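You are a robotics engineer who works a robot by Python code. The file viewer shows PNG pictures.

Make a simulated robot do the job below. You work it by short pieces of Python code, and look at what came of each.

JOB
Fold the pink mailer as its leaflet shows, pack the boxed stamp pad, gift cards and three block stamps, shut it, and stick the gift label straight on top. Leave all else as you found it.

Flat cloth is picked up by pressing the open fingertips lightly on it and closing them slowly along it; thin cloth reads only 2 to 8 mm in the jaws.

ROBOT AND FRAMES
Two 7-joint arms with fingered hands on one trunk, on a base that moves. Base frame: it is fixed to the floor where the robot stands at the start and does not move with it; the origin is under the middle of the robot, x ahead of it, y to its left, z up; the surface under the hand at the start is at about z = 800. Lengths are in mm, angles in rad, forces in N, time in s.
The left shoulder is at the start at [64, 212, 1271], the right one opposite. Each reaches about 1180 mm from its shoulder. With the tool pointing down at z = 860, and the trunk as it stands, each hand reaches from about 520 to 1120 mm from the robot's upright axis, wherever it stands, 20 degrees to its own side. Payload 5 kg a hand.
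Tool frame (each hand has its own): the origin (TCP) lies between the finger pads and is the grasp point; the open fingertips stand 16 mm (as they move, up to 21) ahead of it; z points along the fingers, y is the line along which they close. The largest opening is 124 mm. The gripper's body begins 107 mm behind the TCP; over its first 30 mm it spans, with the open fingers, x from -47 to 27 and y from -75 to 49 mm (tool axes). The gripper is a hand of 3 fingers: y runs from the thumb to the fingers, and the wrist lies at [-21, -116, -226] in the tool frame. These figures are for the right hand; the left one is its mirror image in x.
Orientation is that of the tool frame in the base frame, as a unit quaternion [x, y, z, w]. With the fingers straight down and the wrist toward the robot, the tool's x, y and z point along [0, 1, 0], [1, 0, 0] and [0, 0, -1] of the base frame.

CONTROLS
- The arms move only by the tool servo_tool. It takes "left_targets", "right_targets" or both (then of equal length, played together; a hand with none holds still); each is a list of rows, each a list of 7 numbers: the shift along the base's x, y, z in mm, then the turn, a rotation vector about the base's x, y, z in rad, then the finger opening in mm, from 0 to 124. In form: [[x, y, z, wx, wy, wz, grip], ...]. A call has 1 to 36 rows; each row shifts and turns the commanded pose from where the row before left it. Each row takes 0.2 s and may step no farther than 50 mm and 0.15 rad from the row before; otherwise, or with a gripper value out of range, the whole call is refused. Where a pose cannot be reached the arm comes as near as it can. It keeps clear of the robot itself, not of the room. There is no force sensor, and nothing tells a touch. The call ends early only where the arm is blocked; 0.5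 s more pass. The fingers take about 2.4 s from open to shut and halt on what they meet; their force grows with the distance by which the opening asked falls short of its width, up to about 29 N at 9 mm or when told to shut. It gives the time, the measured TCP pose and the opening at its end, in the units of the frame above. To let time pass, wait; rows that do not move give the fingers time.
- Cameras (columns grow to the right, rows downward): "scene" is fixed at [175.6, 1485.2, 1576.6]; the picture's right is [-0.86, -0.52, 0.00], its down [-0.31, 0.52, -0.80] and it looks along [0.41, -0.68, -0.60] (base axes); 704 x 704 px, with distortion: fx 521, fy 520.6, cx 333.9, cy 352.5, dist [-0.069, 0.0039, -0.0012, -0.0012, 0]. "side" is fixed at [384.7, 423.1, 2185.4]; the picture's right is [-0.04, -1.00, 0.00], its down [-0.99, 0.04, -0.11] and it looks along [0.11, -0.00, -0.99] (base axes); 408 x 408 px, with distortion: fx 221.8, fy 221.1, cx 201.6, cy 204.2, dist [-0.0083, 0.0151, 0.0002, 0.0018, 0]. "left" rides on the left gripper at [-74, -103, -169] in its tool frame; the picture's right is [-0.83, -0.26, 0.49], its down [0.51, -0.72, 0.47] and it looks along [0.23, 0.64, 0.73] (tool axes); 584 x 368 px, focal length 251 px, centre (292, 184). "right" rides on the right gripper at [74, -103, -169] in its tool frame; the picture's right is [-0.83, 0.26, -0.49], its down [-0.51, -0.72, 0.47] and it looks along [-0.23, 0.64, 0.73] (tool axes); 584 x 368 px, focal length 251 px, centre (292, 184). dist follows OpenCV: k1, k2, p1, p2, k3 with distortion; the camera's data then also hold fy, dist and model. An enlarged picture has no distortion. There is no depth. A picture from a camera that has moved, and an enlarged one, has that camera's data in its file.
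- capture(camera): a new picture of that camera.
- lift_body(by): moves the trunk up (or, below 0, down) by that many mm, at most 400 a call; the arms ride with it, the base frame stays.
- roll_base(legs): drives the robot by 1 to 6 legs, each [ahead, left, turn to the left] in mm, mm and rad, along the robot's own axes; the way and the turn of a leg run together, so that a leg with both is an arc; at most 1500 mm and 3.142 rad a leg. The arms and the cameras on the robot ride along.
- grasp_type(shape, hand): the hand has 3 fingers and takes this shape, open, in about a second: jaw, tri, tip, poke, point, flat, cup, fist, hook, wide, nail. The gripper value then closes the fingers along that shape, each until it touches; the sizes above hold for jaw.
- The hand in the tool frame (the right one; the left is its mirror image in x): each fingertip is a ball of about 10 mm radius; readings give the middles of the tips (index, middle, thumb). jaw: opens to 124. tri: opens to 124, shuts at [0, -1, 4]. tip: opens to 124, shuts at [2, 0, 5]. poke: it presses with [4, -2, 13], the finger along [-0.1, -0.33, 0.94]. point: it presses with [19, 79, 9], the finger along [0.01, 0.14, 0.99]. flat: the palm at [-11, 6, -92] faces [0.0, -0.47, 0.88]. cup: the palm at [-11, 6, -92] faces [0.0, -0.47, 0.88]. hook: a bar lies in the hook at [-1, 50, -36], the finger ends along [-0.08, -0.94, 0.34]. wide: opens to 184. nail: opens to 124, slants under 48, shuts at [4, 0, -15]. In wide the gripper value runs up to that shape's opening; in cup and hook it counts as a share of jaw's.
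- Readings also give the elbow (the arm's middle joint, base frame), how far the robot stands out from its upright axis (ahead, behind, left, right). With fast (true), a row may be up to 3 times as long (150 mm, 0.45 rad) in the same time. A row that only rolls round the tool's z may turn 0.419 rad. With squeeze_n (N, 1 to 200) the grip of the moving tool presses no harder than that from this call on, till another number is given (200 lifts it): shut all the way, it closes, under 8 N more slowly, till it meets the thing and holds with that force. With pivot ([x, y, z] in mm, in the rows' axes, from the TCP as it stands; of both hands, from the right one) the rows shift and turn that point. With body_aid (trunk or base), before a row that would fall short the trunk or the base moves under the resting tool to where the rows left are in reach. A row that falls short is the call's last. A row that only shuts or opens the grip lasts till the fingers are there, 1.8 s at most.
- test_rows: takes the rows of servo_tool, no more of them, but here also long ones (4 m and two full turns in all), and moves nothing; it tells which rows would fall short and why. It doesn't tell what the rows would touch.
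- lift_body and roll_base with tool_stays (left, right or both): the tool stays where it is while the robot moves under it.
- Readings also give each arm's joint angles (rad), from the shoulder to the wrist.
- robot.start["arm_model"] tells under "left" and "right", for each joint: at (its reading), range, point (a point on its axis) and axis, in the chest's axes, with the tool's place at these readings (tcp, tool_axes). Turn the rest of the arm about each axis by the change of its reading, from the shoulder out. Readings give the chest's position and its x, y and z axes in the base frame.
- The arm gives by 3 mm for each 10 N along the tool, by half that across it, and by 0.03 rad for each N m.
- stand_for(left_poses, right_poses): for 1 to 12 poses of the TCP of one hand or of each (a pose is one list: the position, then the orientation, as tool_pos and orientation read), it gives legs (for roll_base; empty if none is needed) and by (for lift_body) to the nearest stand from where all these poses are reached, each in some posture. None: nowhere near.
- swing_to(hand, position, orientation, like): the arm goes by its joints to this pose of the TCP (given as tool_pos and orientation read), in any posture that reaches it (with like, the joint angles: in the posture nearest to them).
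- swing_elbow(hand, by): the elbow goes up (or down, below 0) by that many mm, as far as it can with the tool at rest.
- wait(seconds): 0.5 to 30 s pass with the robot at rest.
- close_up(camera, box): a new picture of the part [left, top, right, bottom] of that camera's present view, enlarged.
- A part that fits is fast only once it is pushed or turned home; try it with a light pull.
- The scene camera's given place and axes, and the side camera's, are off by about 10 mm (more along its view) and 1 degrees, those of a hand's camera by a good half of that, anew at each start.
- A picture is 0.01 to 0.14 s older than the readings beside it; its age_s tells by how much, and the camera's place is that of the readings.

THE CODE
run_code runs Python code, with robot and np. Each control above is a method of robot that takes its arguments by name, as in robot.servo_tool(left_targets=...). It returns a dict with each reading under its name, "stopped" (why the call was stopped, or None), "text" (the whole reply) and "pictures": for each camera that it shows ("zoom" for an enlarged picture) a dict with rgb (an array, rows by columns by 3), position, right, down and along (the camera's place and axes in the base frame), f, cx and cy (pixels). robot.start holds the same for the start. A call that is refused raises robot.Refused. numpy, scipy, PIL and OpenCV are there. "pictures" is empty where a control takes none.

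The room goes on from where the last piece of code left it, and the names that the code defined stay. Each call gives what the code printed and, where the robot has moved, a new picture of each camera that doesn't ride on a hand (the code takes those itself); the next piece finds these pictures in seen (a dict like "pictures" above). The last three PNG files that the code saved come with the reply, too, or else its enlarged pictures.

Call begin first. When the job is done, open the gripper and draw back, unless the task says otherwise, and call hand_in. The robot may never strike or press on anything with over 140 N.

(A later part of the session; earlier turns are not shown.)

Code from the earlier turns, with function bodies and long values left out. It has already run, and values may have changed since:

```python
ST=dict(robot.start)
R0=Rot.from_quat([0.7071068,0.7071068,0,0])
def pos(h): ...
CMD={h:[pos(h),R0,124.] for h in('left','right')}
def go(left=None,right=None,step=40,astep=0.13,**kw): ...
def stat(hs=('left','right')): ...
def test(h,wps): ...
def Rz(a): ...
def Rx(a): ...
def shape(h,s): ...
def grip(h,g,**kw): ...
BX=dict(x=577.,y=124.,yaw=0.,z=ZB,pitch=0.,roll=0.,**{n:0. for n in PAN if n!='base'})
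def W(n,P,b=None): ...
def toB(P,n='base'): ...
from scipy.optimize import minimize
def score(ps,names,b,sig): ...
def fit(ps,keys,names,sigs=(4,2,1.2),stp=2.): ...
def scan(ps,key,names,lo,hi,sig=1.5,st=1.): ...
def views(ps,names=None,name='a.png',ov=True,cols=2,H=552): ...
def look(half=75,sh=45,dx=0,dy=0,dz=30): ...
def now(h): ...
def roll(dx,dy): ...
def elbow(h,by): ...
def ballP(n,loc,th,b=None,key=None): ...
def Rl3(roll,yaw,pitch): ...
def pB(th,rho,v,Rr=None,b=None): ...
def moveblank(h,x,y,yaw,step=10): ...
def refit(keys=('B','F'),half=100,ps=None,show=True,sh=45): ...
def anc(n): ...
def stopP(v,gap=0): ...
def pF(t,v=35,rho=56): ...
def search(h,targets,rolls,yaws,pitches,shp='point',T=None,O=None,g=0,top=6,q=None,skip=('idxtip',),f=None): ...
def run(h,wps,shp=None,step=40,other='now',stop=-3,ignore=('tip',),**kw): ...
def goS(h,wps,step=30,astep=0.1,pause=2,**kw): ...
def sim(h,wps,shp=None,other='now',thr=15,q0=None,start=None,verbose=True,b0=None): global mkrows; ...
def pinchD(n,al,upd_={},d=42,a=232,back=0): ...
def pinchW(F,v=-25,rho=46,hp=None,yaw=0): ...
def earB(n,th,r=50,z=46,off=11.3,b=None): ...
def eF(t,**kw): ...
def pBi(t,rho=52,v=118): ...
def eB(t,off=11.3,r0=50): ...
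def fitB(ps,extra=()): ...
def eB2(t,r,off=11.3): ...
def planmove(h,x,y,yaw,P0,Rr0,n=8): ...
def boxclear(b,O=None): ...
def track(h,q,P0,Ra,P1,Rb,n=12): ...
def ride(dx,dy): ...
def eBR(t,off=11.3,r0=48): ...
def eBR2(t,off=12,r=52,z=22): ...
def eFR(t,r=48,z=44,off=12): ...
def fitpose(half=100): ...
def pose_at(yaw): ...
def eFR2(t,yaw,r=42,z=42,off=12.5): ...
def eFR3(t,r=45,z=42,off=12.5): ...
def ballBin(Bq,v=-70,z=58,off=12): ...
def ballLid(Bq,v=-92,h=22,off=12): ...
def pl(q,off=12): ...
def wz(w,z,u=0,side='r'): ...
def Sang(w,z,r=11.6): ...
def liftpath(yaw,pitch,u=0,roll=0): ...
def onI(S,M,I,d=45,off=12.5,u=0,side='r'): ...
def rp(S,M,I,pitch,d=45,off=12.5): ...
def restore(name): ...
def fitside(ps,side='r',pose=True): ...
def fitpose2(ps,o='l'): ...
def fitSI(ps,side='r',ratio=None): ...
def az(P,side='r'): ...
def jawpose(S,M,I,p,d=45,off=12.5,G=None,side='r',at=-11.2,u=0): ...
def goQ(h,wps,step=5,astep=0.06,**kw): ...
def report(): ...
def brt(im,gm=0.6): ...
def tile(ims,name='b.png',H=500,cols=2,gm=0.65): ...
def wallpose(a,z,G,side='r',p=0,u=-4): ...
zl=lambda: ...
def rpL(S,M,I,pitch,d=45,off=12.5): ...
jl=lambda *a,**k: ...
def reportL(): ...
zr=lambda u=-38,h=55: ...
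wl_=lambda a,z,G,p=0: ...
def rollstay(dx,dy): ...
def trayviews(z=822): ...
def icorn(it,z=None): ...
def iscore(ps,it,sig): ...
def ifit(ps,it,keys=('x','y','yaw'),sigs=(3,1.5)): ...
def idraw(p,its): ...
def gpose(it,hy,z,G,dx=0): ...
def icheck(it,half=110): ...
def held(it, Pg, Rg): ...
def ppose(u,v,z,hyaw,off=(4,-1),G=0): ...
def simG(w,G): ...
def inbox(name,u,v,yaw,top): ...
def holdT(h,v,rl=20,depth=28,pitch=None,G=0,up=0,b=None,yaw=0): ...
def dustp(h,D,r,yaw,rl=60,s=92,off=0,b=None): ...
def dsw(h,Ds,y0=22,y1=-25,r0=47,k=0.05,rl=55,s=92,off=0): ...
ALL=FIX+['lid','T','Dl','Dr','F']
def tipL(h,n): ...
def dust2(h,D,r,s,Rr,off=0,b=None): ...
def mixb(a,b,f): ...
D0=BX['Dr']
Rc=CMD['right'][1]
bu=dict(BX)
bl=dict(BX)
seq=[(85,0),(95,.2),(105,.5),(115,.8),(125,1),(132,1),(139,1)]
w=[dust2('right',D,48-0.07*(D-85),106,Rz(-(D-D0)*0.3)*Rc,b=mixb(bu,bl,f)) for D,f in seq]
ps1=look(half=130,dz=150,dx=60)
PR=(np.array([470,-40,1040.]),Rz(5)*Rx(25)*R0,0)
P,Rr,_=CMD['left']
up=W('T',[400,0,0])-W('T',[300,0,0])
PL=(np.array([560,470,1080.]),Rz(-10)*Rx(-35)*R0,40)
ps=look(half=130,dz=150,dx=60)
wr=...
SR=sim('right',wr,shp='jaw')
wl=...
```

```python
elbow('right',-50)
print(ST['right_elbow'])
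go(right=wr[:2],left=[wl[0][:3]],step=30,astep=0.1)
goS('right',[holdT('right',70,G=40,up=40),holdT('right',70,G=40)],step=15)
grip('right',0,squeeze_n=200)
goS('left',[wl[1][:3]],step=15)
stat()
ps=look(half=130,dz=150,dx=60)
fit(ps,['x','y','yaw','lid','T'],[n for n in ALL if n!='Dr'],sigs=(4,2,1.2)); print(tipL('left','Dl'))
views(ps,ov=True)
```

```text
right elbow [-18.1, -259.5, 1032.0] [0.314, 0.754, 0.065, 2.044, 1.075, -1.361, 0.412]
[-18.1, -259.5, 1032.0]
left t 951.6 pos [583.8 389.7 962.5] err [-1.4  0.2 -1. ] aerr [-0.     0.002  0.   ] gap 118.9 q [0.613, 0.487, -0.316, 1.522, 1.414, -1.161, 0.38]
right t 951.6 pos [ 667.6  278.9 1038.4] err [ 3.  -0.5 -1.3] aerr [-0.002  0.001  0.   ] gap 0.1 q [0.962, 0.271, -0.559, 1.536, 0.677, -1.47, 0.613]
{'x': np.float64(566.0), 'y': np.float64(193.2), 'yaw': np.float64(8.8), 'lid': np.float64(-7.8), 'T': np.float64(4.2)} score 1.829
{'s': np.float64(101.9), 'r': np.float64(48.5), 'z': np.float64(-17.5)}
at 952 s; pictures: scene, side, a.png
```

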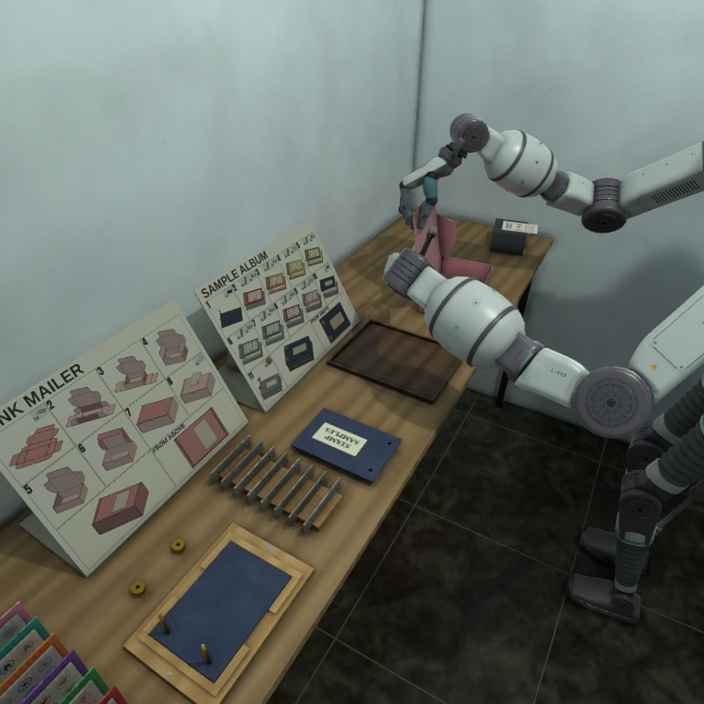

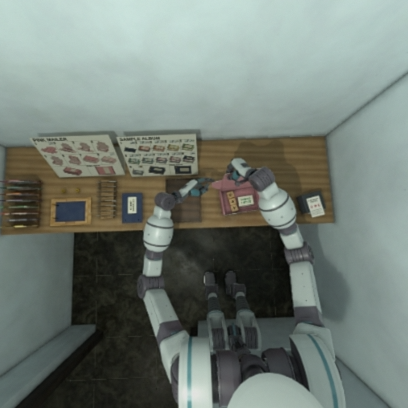

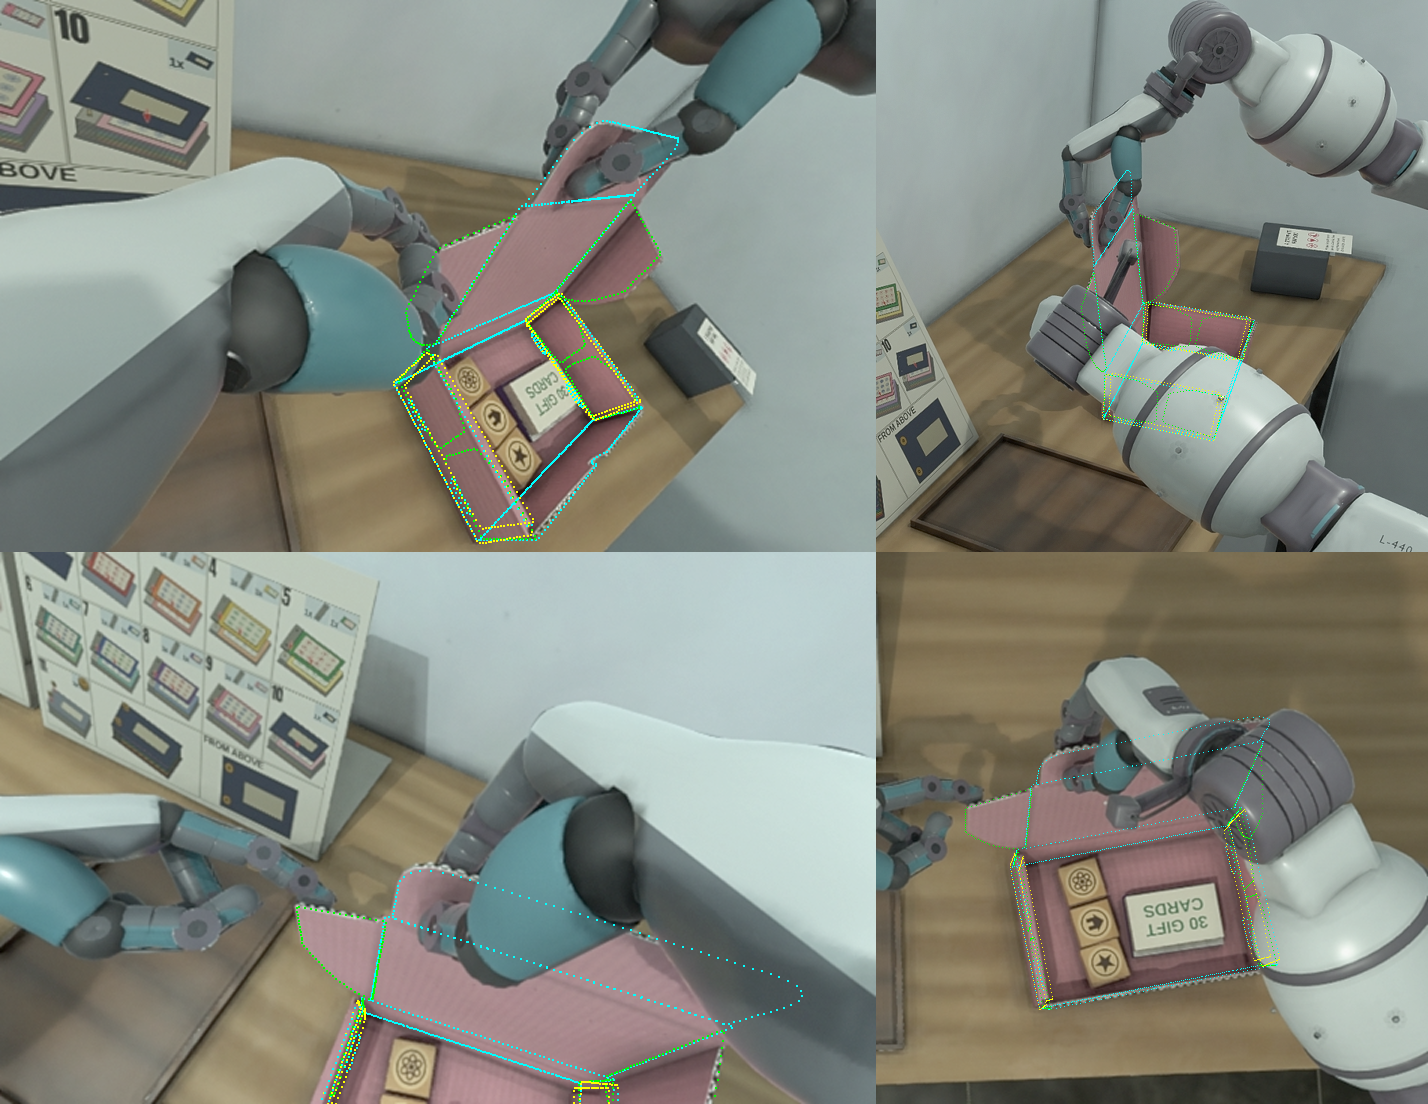

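```python
def bload(b,dy,P):
    b2=dict(b); c=np.array([b['x'],b['y'],0])-[P[0],P[1],0]; c=Rz(dy).apply(c)
    b2.update(x=c[0]+P[0],y=c[1]+P[1],yaw=b['yaw']+dy); return b2
bu=dict(BX); Ph=pos('right'); Rc=CMD['left'][1]
w=[dust2('left',D,49-0.03*D,102,Rz(D*0.42)*Rc,b=bload(bu,min(9,max(D,0)*0.5),Ph)) for D in range(-2,66,6)]
sim('left',w[::4]+w[-1:],shp='point')
go(left=[x[:3] for x in w],step=8,astep=0.06)
ps=look(half=130,dz=150,dx=60)
BX.update(bload(bu,9,Ph)); BX['Dl']=64
NOD=[n for n in ALL if n not in('Dl','Dr')]
fit(ps,['x','y','yaw','roll','lid','T'],NOD,sigs=(6,4,2,1.2)); scan(ps,'Dl',['Dl'],30,80); print(tipL('left','Dl'))
views(ps,ov=True)
```

```text
0 elb [112 710 999] q [ 0.6  0.5 -0.3  1.5  1.4 -1.2  0.4]  idxtip/Dl:0 idx/Dl:2
1 elb [ 55 718 977] q [ 0.5  0.5 -0.3  1.8  1.2 -1.   0.6]  idxtip/Dl:-11 idx/Dl:-6
2 elb [ 20 700 955] q [ 0.4  0.5 -0.3  1.9  0.9 -1.   0.9]  idxtip/Dl:-10 idx/Dl:-6
3 elb [  0 664 934] q [ 0.3  0.4 -0.3  2.   0.7 -1.   1.1]  idxtip/Dl:-10 idx/Dl:-2
{'x': np.float64(583.5), 'y': np.float64(175.3), 'yaw': np.float64(15.1), 'roll': np.float64(2.8), 'lid': np.float64(-5.2), 'T': np.float64(-2.7)} score 1.449
Dl 41.0 [(41.0, 1.4), (60.0, 1.4), (45.0, 1.39)]
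{'s': np.float64(94.5), 'r': np.float64(61.6), 'z': np.float64(-2.0)}
at 956 s; pictures: scene, side, a.png
```

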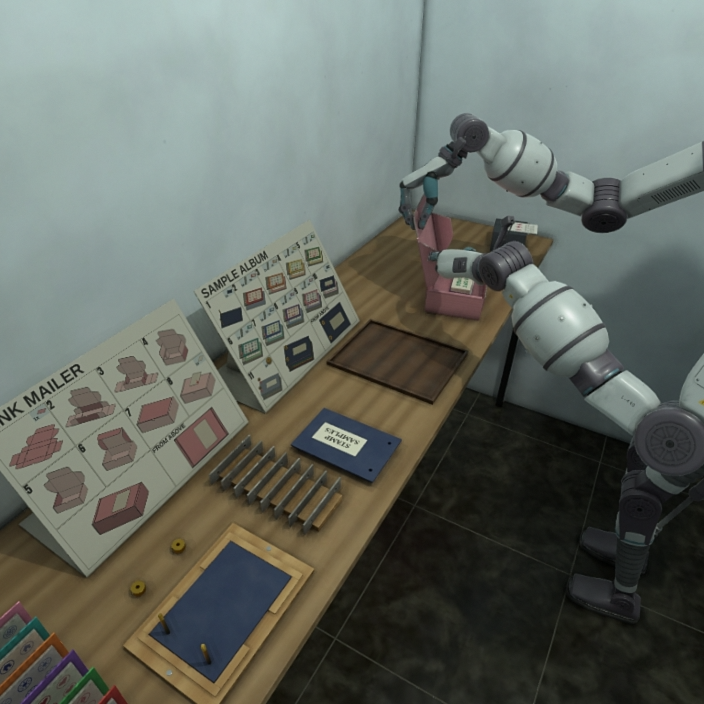

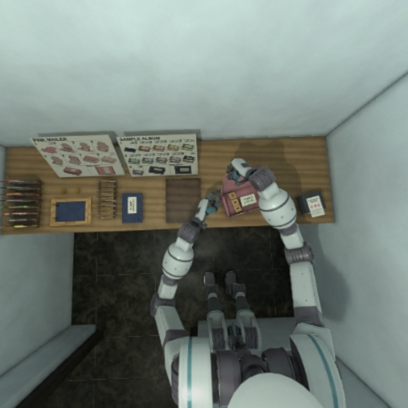

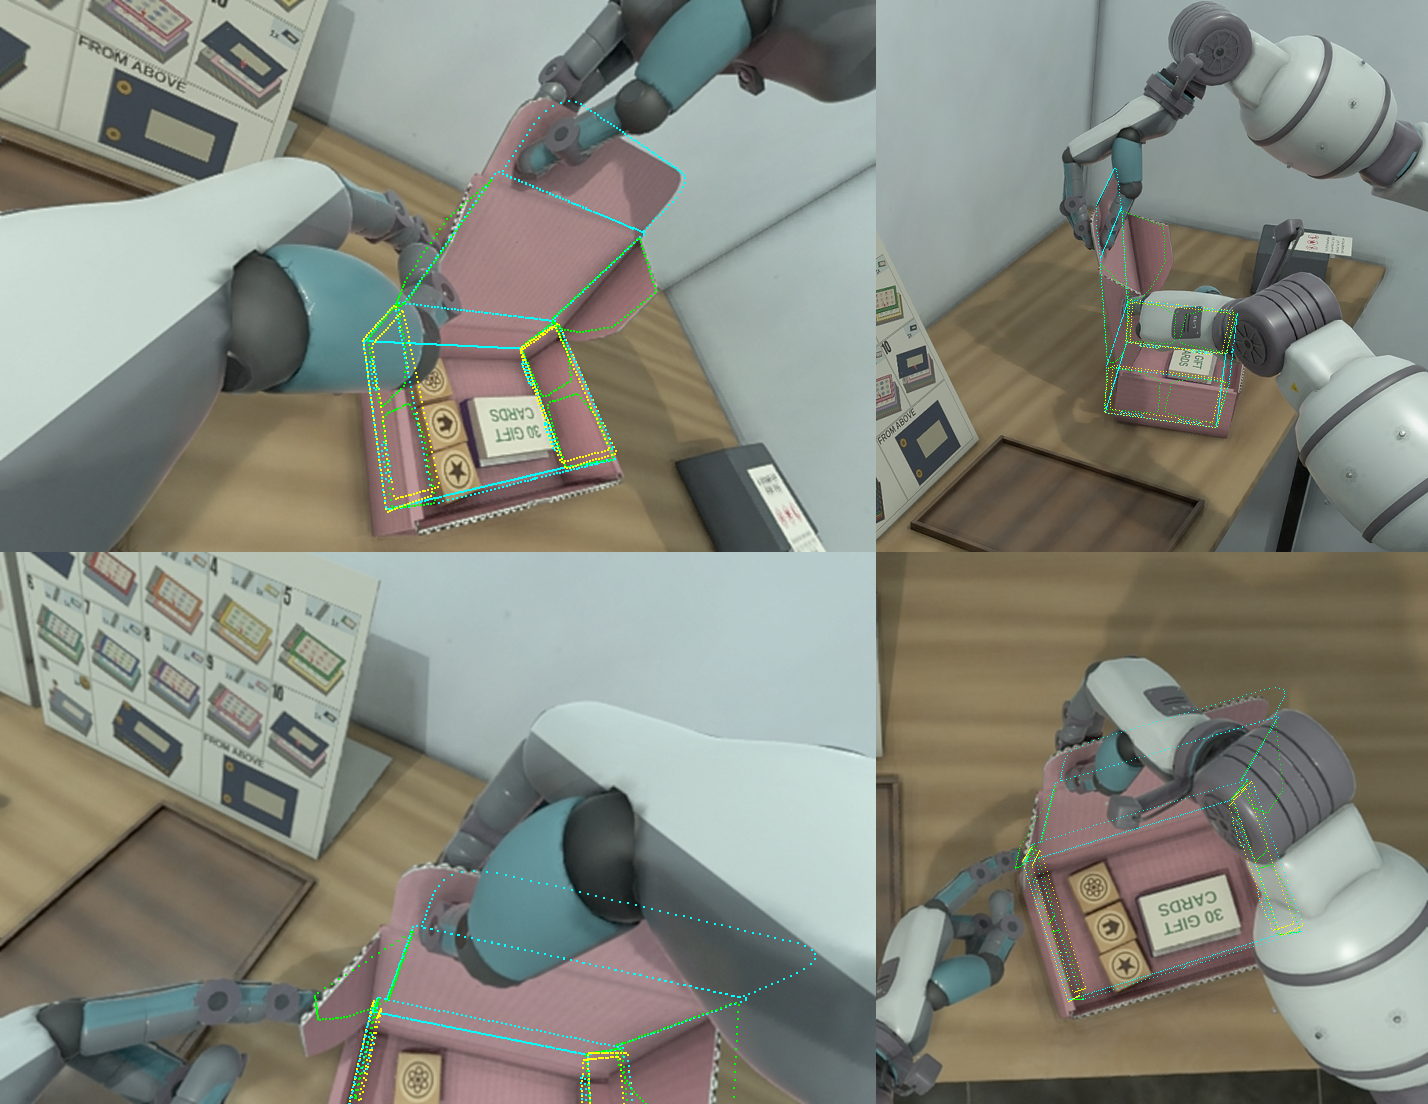

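```python
def pfit(ps,h,Lp,yaws,lids=(-8,-13),names=None):
    names=names or NOD; b0=dict(BX); best=[]
    import io,contextlib
    for yw in yaws:
        for li in lids:
            BX.update(b0); BX.update(yaw=yw,roll=0,pitch=0,z=802.4,lid=li,T=0)
            d=pos(h)-W('T',Lp); BX['x']+=d[0]; BX['y']+=d[1]
            with contextlib.redirect_stdout(io.StringIO()): fit(ps,['x','y','yaw','roll','lid','T'],names,sigs=(4,2,1.2))
            best.append((score(ps,names,BX,1.2),dict(BX)))
    s,b=max(best,key=lambda t:t[0]); BX.update(b); print({k:round(float(BX[k]),1) for k in('x','y','yaw','roll','lid','T')},round(s,2))
BX.update(bu); Lp=toB(pos('right'),'T'); print(Lp)
pfit(ps,'right',Lp,(12,15,18)); scan(ps,'Dl',['Dl'],40,90); print(tipL('left','Dl'))
views(ps,ov=True)
```

```text
[314.23964422  68.9876799   -1.16313748]
{'x': 566.0, 'y': 181.0, 'yaw': 13.6, 'roll': 0.2, 'lid': -8.7, 'T': -6.4} 1.96
Dl 60.0 [(60.0, 2.25), (78.0, 1.54), (75.0, 1.53)]
{'s': np.float64(101.1), 'r': np.float64(45.7), 'z': np.float64(-10.3)}
at 956 s; pictures: a.png
```

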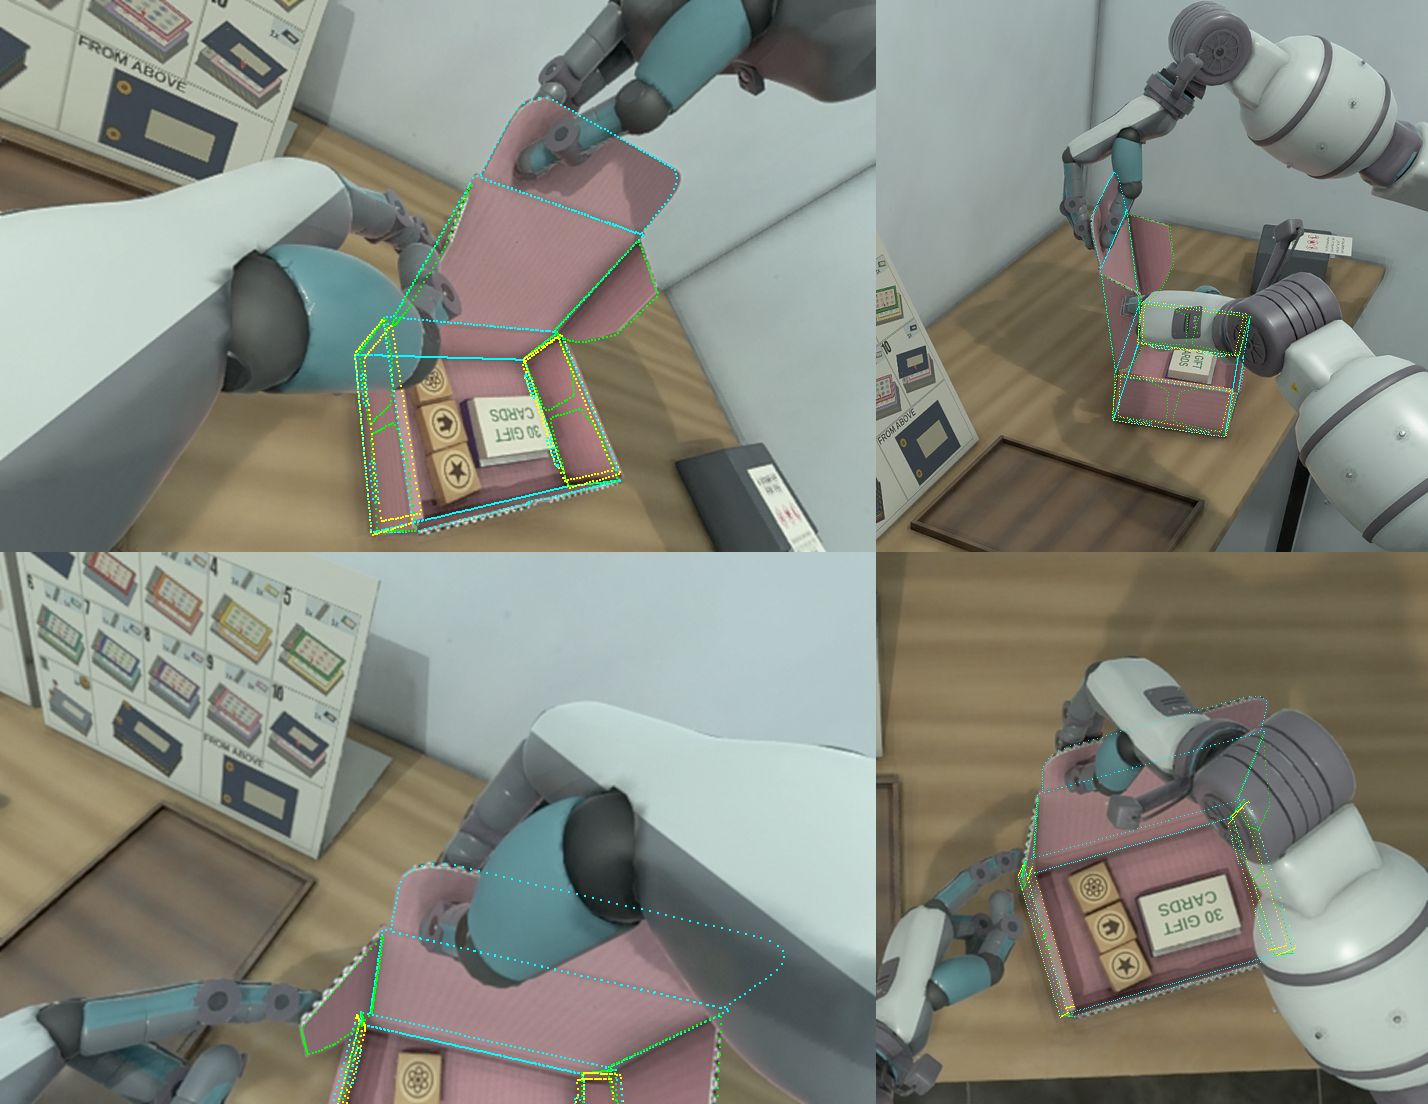

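```python
bl=dict(BX); Rc=CMD['left'][1]; D0=60
w=[dust2('left',D,46,101+min(4,(D-60)*0.1),Rz((D-D0)*0.35)*Rc,b=bload(bl,-(D-60)*0.03,Ph)) for D in range(65,126,6)]
sim('left',w[::4]+w[-1:],shp='point')
go(left=[x[:3] for x in w],step=8,astep=0.06)
ps=look(half=130,dz=150,dx=60)
pfit(ps,'right',Lp,(8,11,14)); scan(ps,'Dl',['Dl'],105,140); print(tipL('left','Dl'))
views(ps,ov=True)
```

```text
0 elb [ -7 650 927] q [ 0.3  0.4 -0.3  2.   0.6 -1.   1.1]  idxtip/Dl:0 idx/Dl:12
1 elb [-24 590 907] q [ 0.3  0.2 -0.3  2.1  0.4 -1.   1.3]  idxtip/Dl:0 idx/Dl:13
2 elb [-35 522 896] q [ 0.2  0.1 -0.3  2.1  0.1 -1.1  1.4]  idxtip/Dl:1
3 elb [-39 487 895] q [ 0.2  0.  -0.3  2.1 -0.  -1.1  1.4]  idxtip/Dl:1
{'x': 576.0, 'y': 185.1, 'yaw': 15.2, 'roll': 1.3, 'lid': -6.3, 'T': -5.1} 1.74
Dl 121.0 [(121.0, 2.01), (116.0, 1.85), (139.0, 1.46)]
{'s': np.float64(102.9), 'r': np.float64(46.7), 'z': np.float64(-13.7)}
at 959 s; pictures: scene, side, a.png
```

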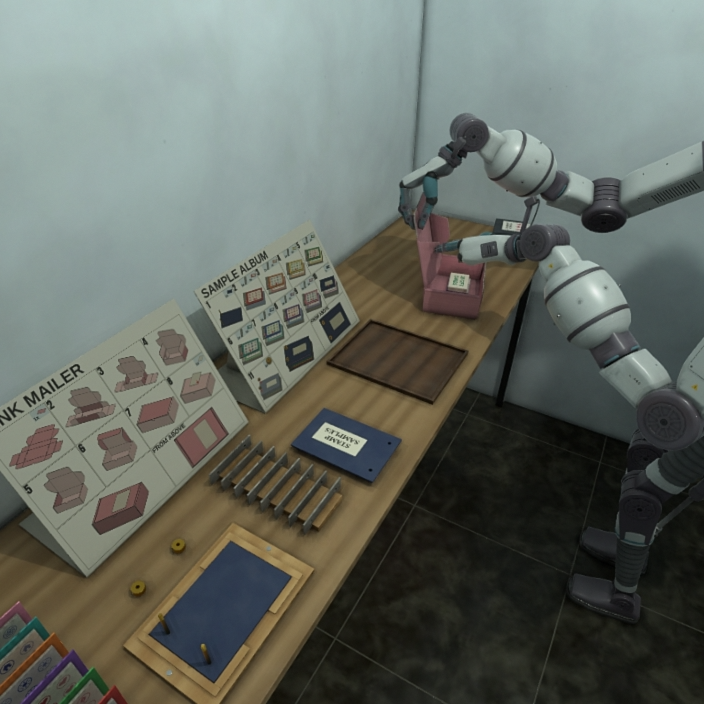

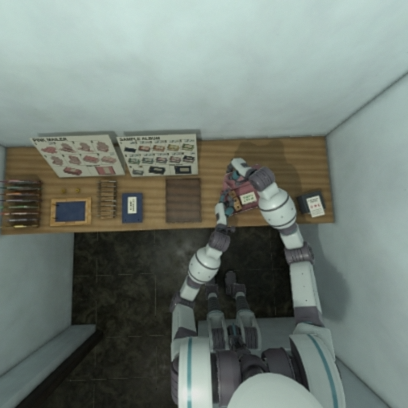

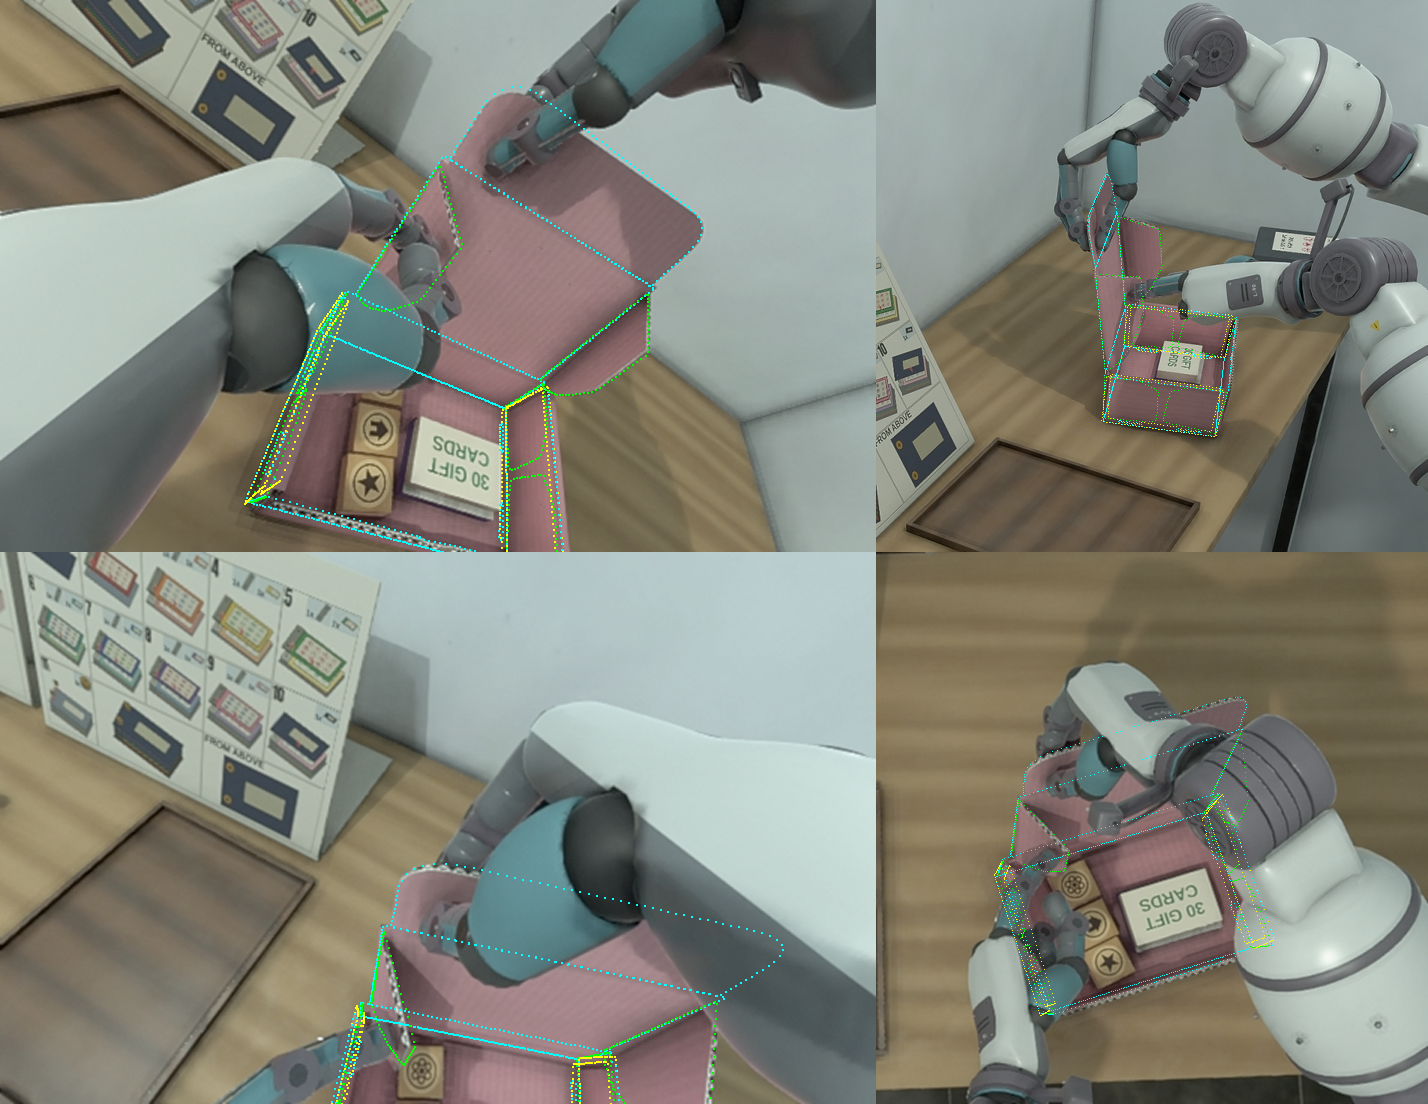

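```python
t=tipL('left','Dl'); bl=dict(BX); Rc=CMD['left'][1]; D0=BX['Dl']
w=[dust2('left',D,t['r']-0.1*(D-D0),t['s'],Rz((D-D0)*0.2)*Rc,off=-11.6-t['z']) for D in (126,131,136)]
go(left=[x[:3] for x in w],step=8,astep=0.06)
ps1=look(half=130,dz=150,dx=60)
pfit(ps1,'right',Lp,(11,14)); scan(ps1,'Dl',['Dl'],120,150); print(tipL('left','Dl'))
wb=[dust2('left',D,47,103,Rz((D-D0)*0.35)*Rc,b=bl) for D in (125,110,95)]+[dust2('left',80,47,103,Rz(-12)*Rc,off=20,b=bl)]
go(left=[x[:3] for x in wb],step=8,astep=0.06)
ps=look(half=130,dz=150,dx=60)
pfit(ps,'right',Lp,(5,8,11)); scan(ps,'Dl',['Dl'],70,115); scan(ps,'Dr',['Dr'],70,115)
views(ps,ov=True)
```

```text
{'x': 577.6, 'y': 182.6, 'yaw': 15.5, 'roll': 0.9, 'lid': -1.1, 'T': -21.6} 1.75
Dl 140.0 [(140.0, 1.73), (145.0, 1.72), (136.0, 1.68)]
{'s': np.float64(105.2), 'r': np.float64(36.1), 'z': np.float64(-13.3)}
{'x': 569.4, 'y': 187.1, 'yaw': 9.2, 'roll': 1.0, 'lid': -7.8, 'T': 3.3} 1.83
Dl 79.0 [(79.0, 1.85), (75.0, 1.79), (86.0, 1.62)]
Dr 101.0 [(101.0, 1.62), (80.0, 1.28), (114.0, 1.23)]
at 963 s; pictures: scene, side, a.png
```

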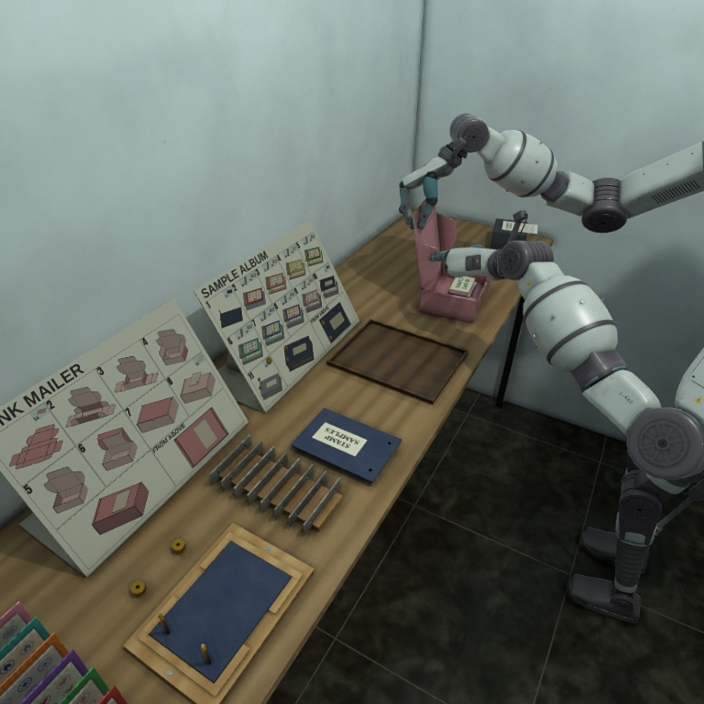

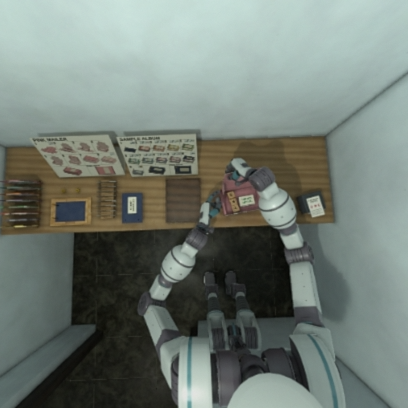

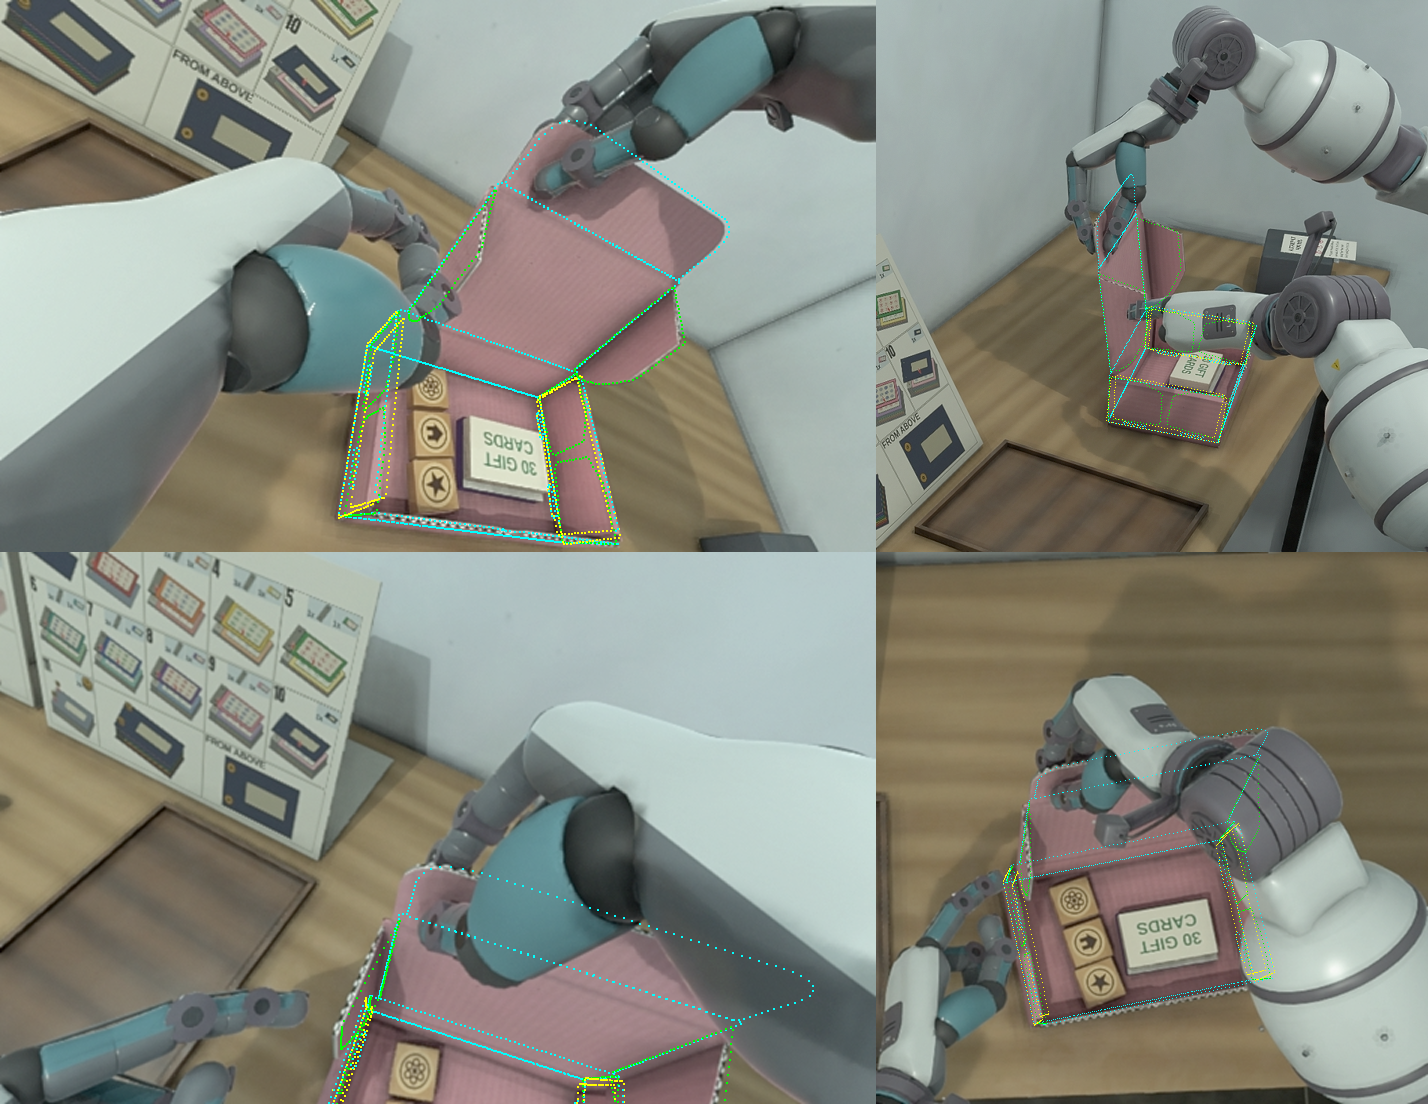

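```python
def pfit(ps,h,Lp,yaws,lids=(-8,-12),names=None,extra=(),wt=0.004):
    names=names or NOD; b0=dict(BX); best=[]; keys=['x','y','yaw','roll','lid','T']+list(extra)
    for yw in yaws:
        for li in lids:
            b=dict(b0); b.update(yaw=yw,roll=0,pitch=0,z=802.4,lid=li,T=0)
            d=pos(h)-W('T',Lp,b); b['x']+=d[0]; b['y']+=d[1]
            x=np.array([b[k] for k in keys],float)
            for sig in (4,2,1.2):
                def f(x):
                    bb={**b,**dict(zip(keys,x))}; e=pos(h)-W('T',Lp,bb)
                    return -score(ps,names,bb,sig)+wt*(e@e)
                r=minimize(f,x,method='Nelder-Mead',options=dict(initial_simplex=np.vstack([x,x+2*sig/3*np.eye(len(keys))]),xatol=.05,fatol=1e-4)); x=r.x
            best.append((-r.fun,{**b,**dict(zip(keys,x))}))
    s,b=max(best,key=lambda t:t[0]); BX.update(b); print({k:round(float(BX[k]),1) for k in keys},round(s,2),(pos(h)-W('T',Lp)).round(1))
BX['Dl']=82
pfit(ps,'right',Lp,(7,10),names=ALL,extra=('Dl',)); scan(ps,'Dl',['Dl'],70,115); scan(ps,'Dr',['Dr'],70,115)
views(ps,ov=True)
```

```text
{'x': 568.7, 'y': 191.3, 'yaw': 8.7, 'roll': -0.2, 'lid': -5.5, 'T': -5.0, 'Dl': 90.6} 1.79 [1.1 2.3 0.8]
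Dl 91.0 [(91.0, 2.29), (87.0, 2.24), (84.0, 2.1)]
Dr 101.0 [(101.0, 1.69)]
at 963 s; pictures: a.png
```

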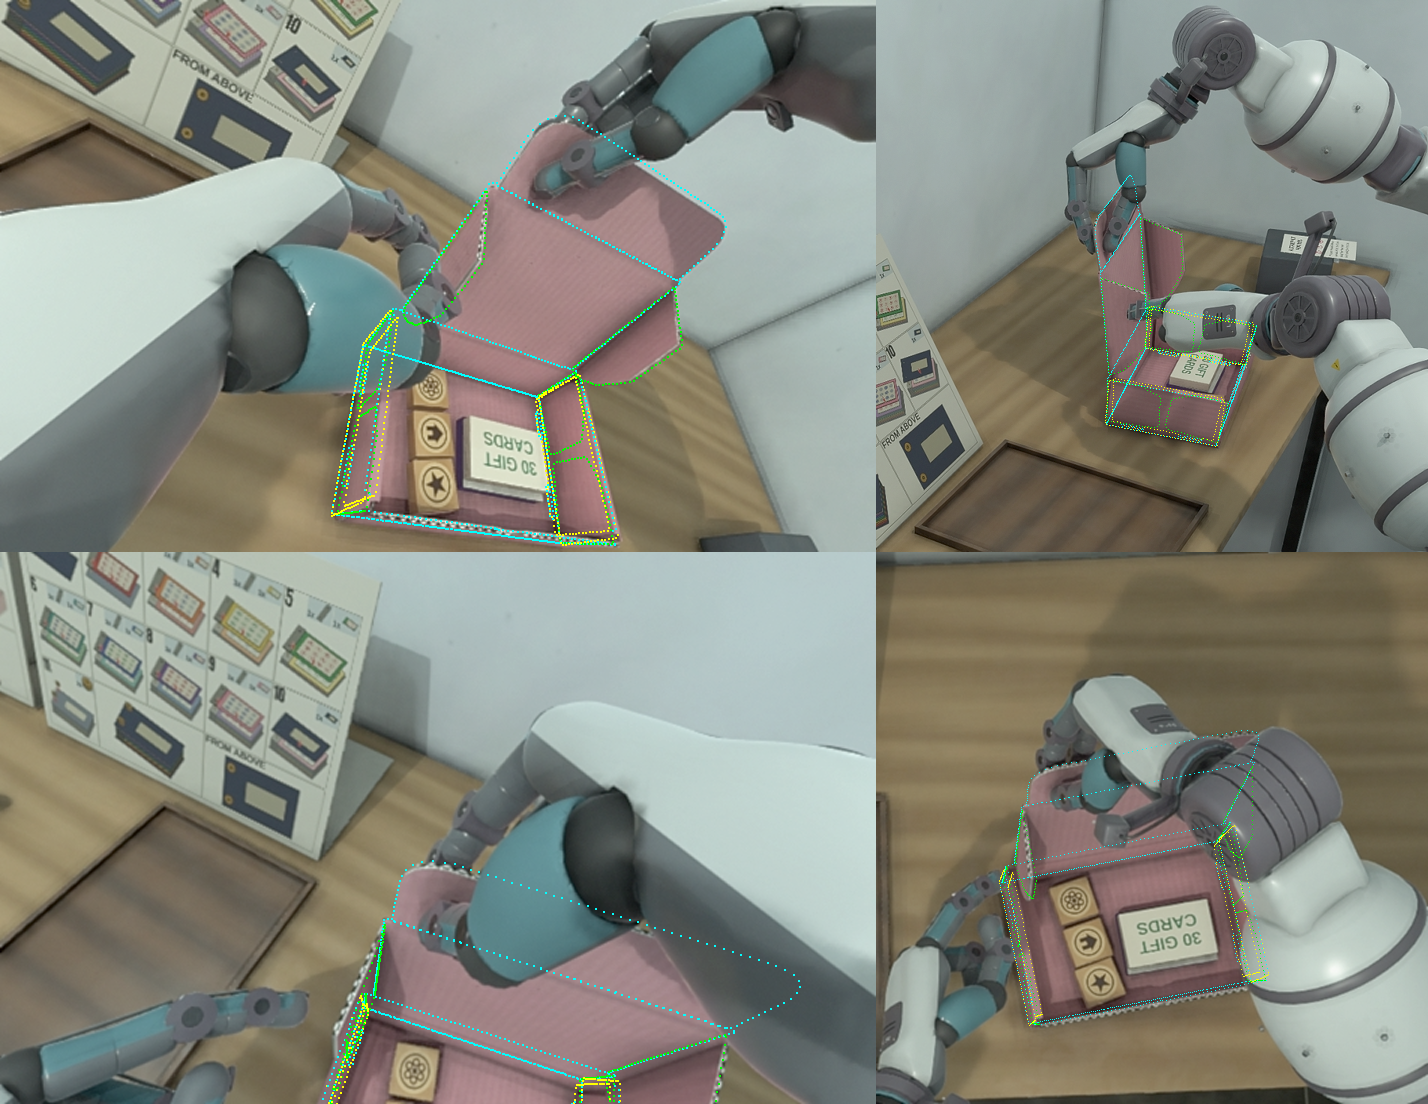

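```python
bu=dict(BX)
wf=[dust2('left',D,49-0.05*(D-85),103,Rz((D-121)*0.3)*Rc,b=mixb(bu,bl,f)) for D,f in((85,0),(95,.3),(105,.6),(115,1))]
wf+=[dust2('left',D,t['r']-0.05*(D-D0),t['s'],Rz((D-D0)*0.2)*Rc,off=-11.6-t['z'],b=bl) for D in (126,131,136,141,145)]
sim('left',wf[-1:],shp='point')
go(left=[x[:3] for x in wf],step=8,astep=0.06)
ps1=look(half=130,dz=150,dx=60); views(ps1,ov=False,name='b.png')
go(left=[x[:3] for x in wf[-2:0:-1]]+[dust2('left',75,55,103,Rz(-12)*Rc,off=30,b=bu)[:3]],step=8,astep=0.06)
ps=look(half=130,dz=150,dx=60); BX['Dl']=94
pfit(ps,'right',Lp,(7,10),names=ALL,extra=('Dl',)); scan(ps,'Dl',['Dl'],70,115); scan(ps,'Dr',['Dr'],70,115)
views(ps,ov=True)
```

```text
0 elb [ 12 549 908] q [ 0.3  0.2 -0.5  2.  -0.2 -1.1  1.8]  idxtip/Dl:-1
{'x': 569.3, 'y': 198.4, 'yaw': 6.7, 'roll': 0.5, 'lid': -4.6, 'T': -2.8, 'Dl': 99.6} 1.9 [ 0.1  1.6 -1.2]
Dl 100.0 [(100.0, 2.64), (97.0, 2.41), (80.0, 1.67)]
Dr 102.0 [(102.0, 1.87), (75.0, 1.32), (79.0, 1.3)]
at 971 s; pictures: scene, side, b.png, a.png
```

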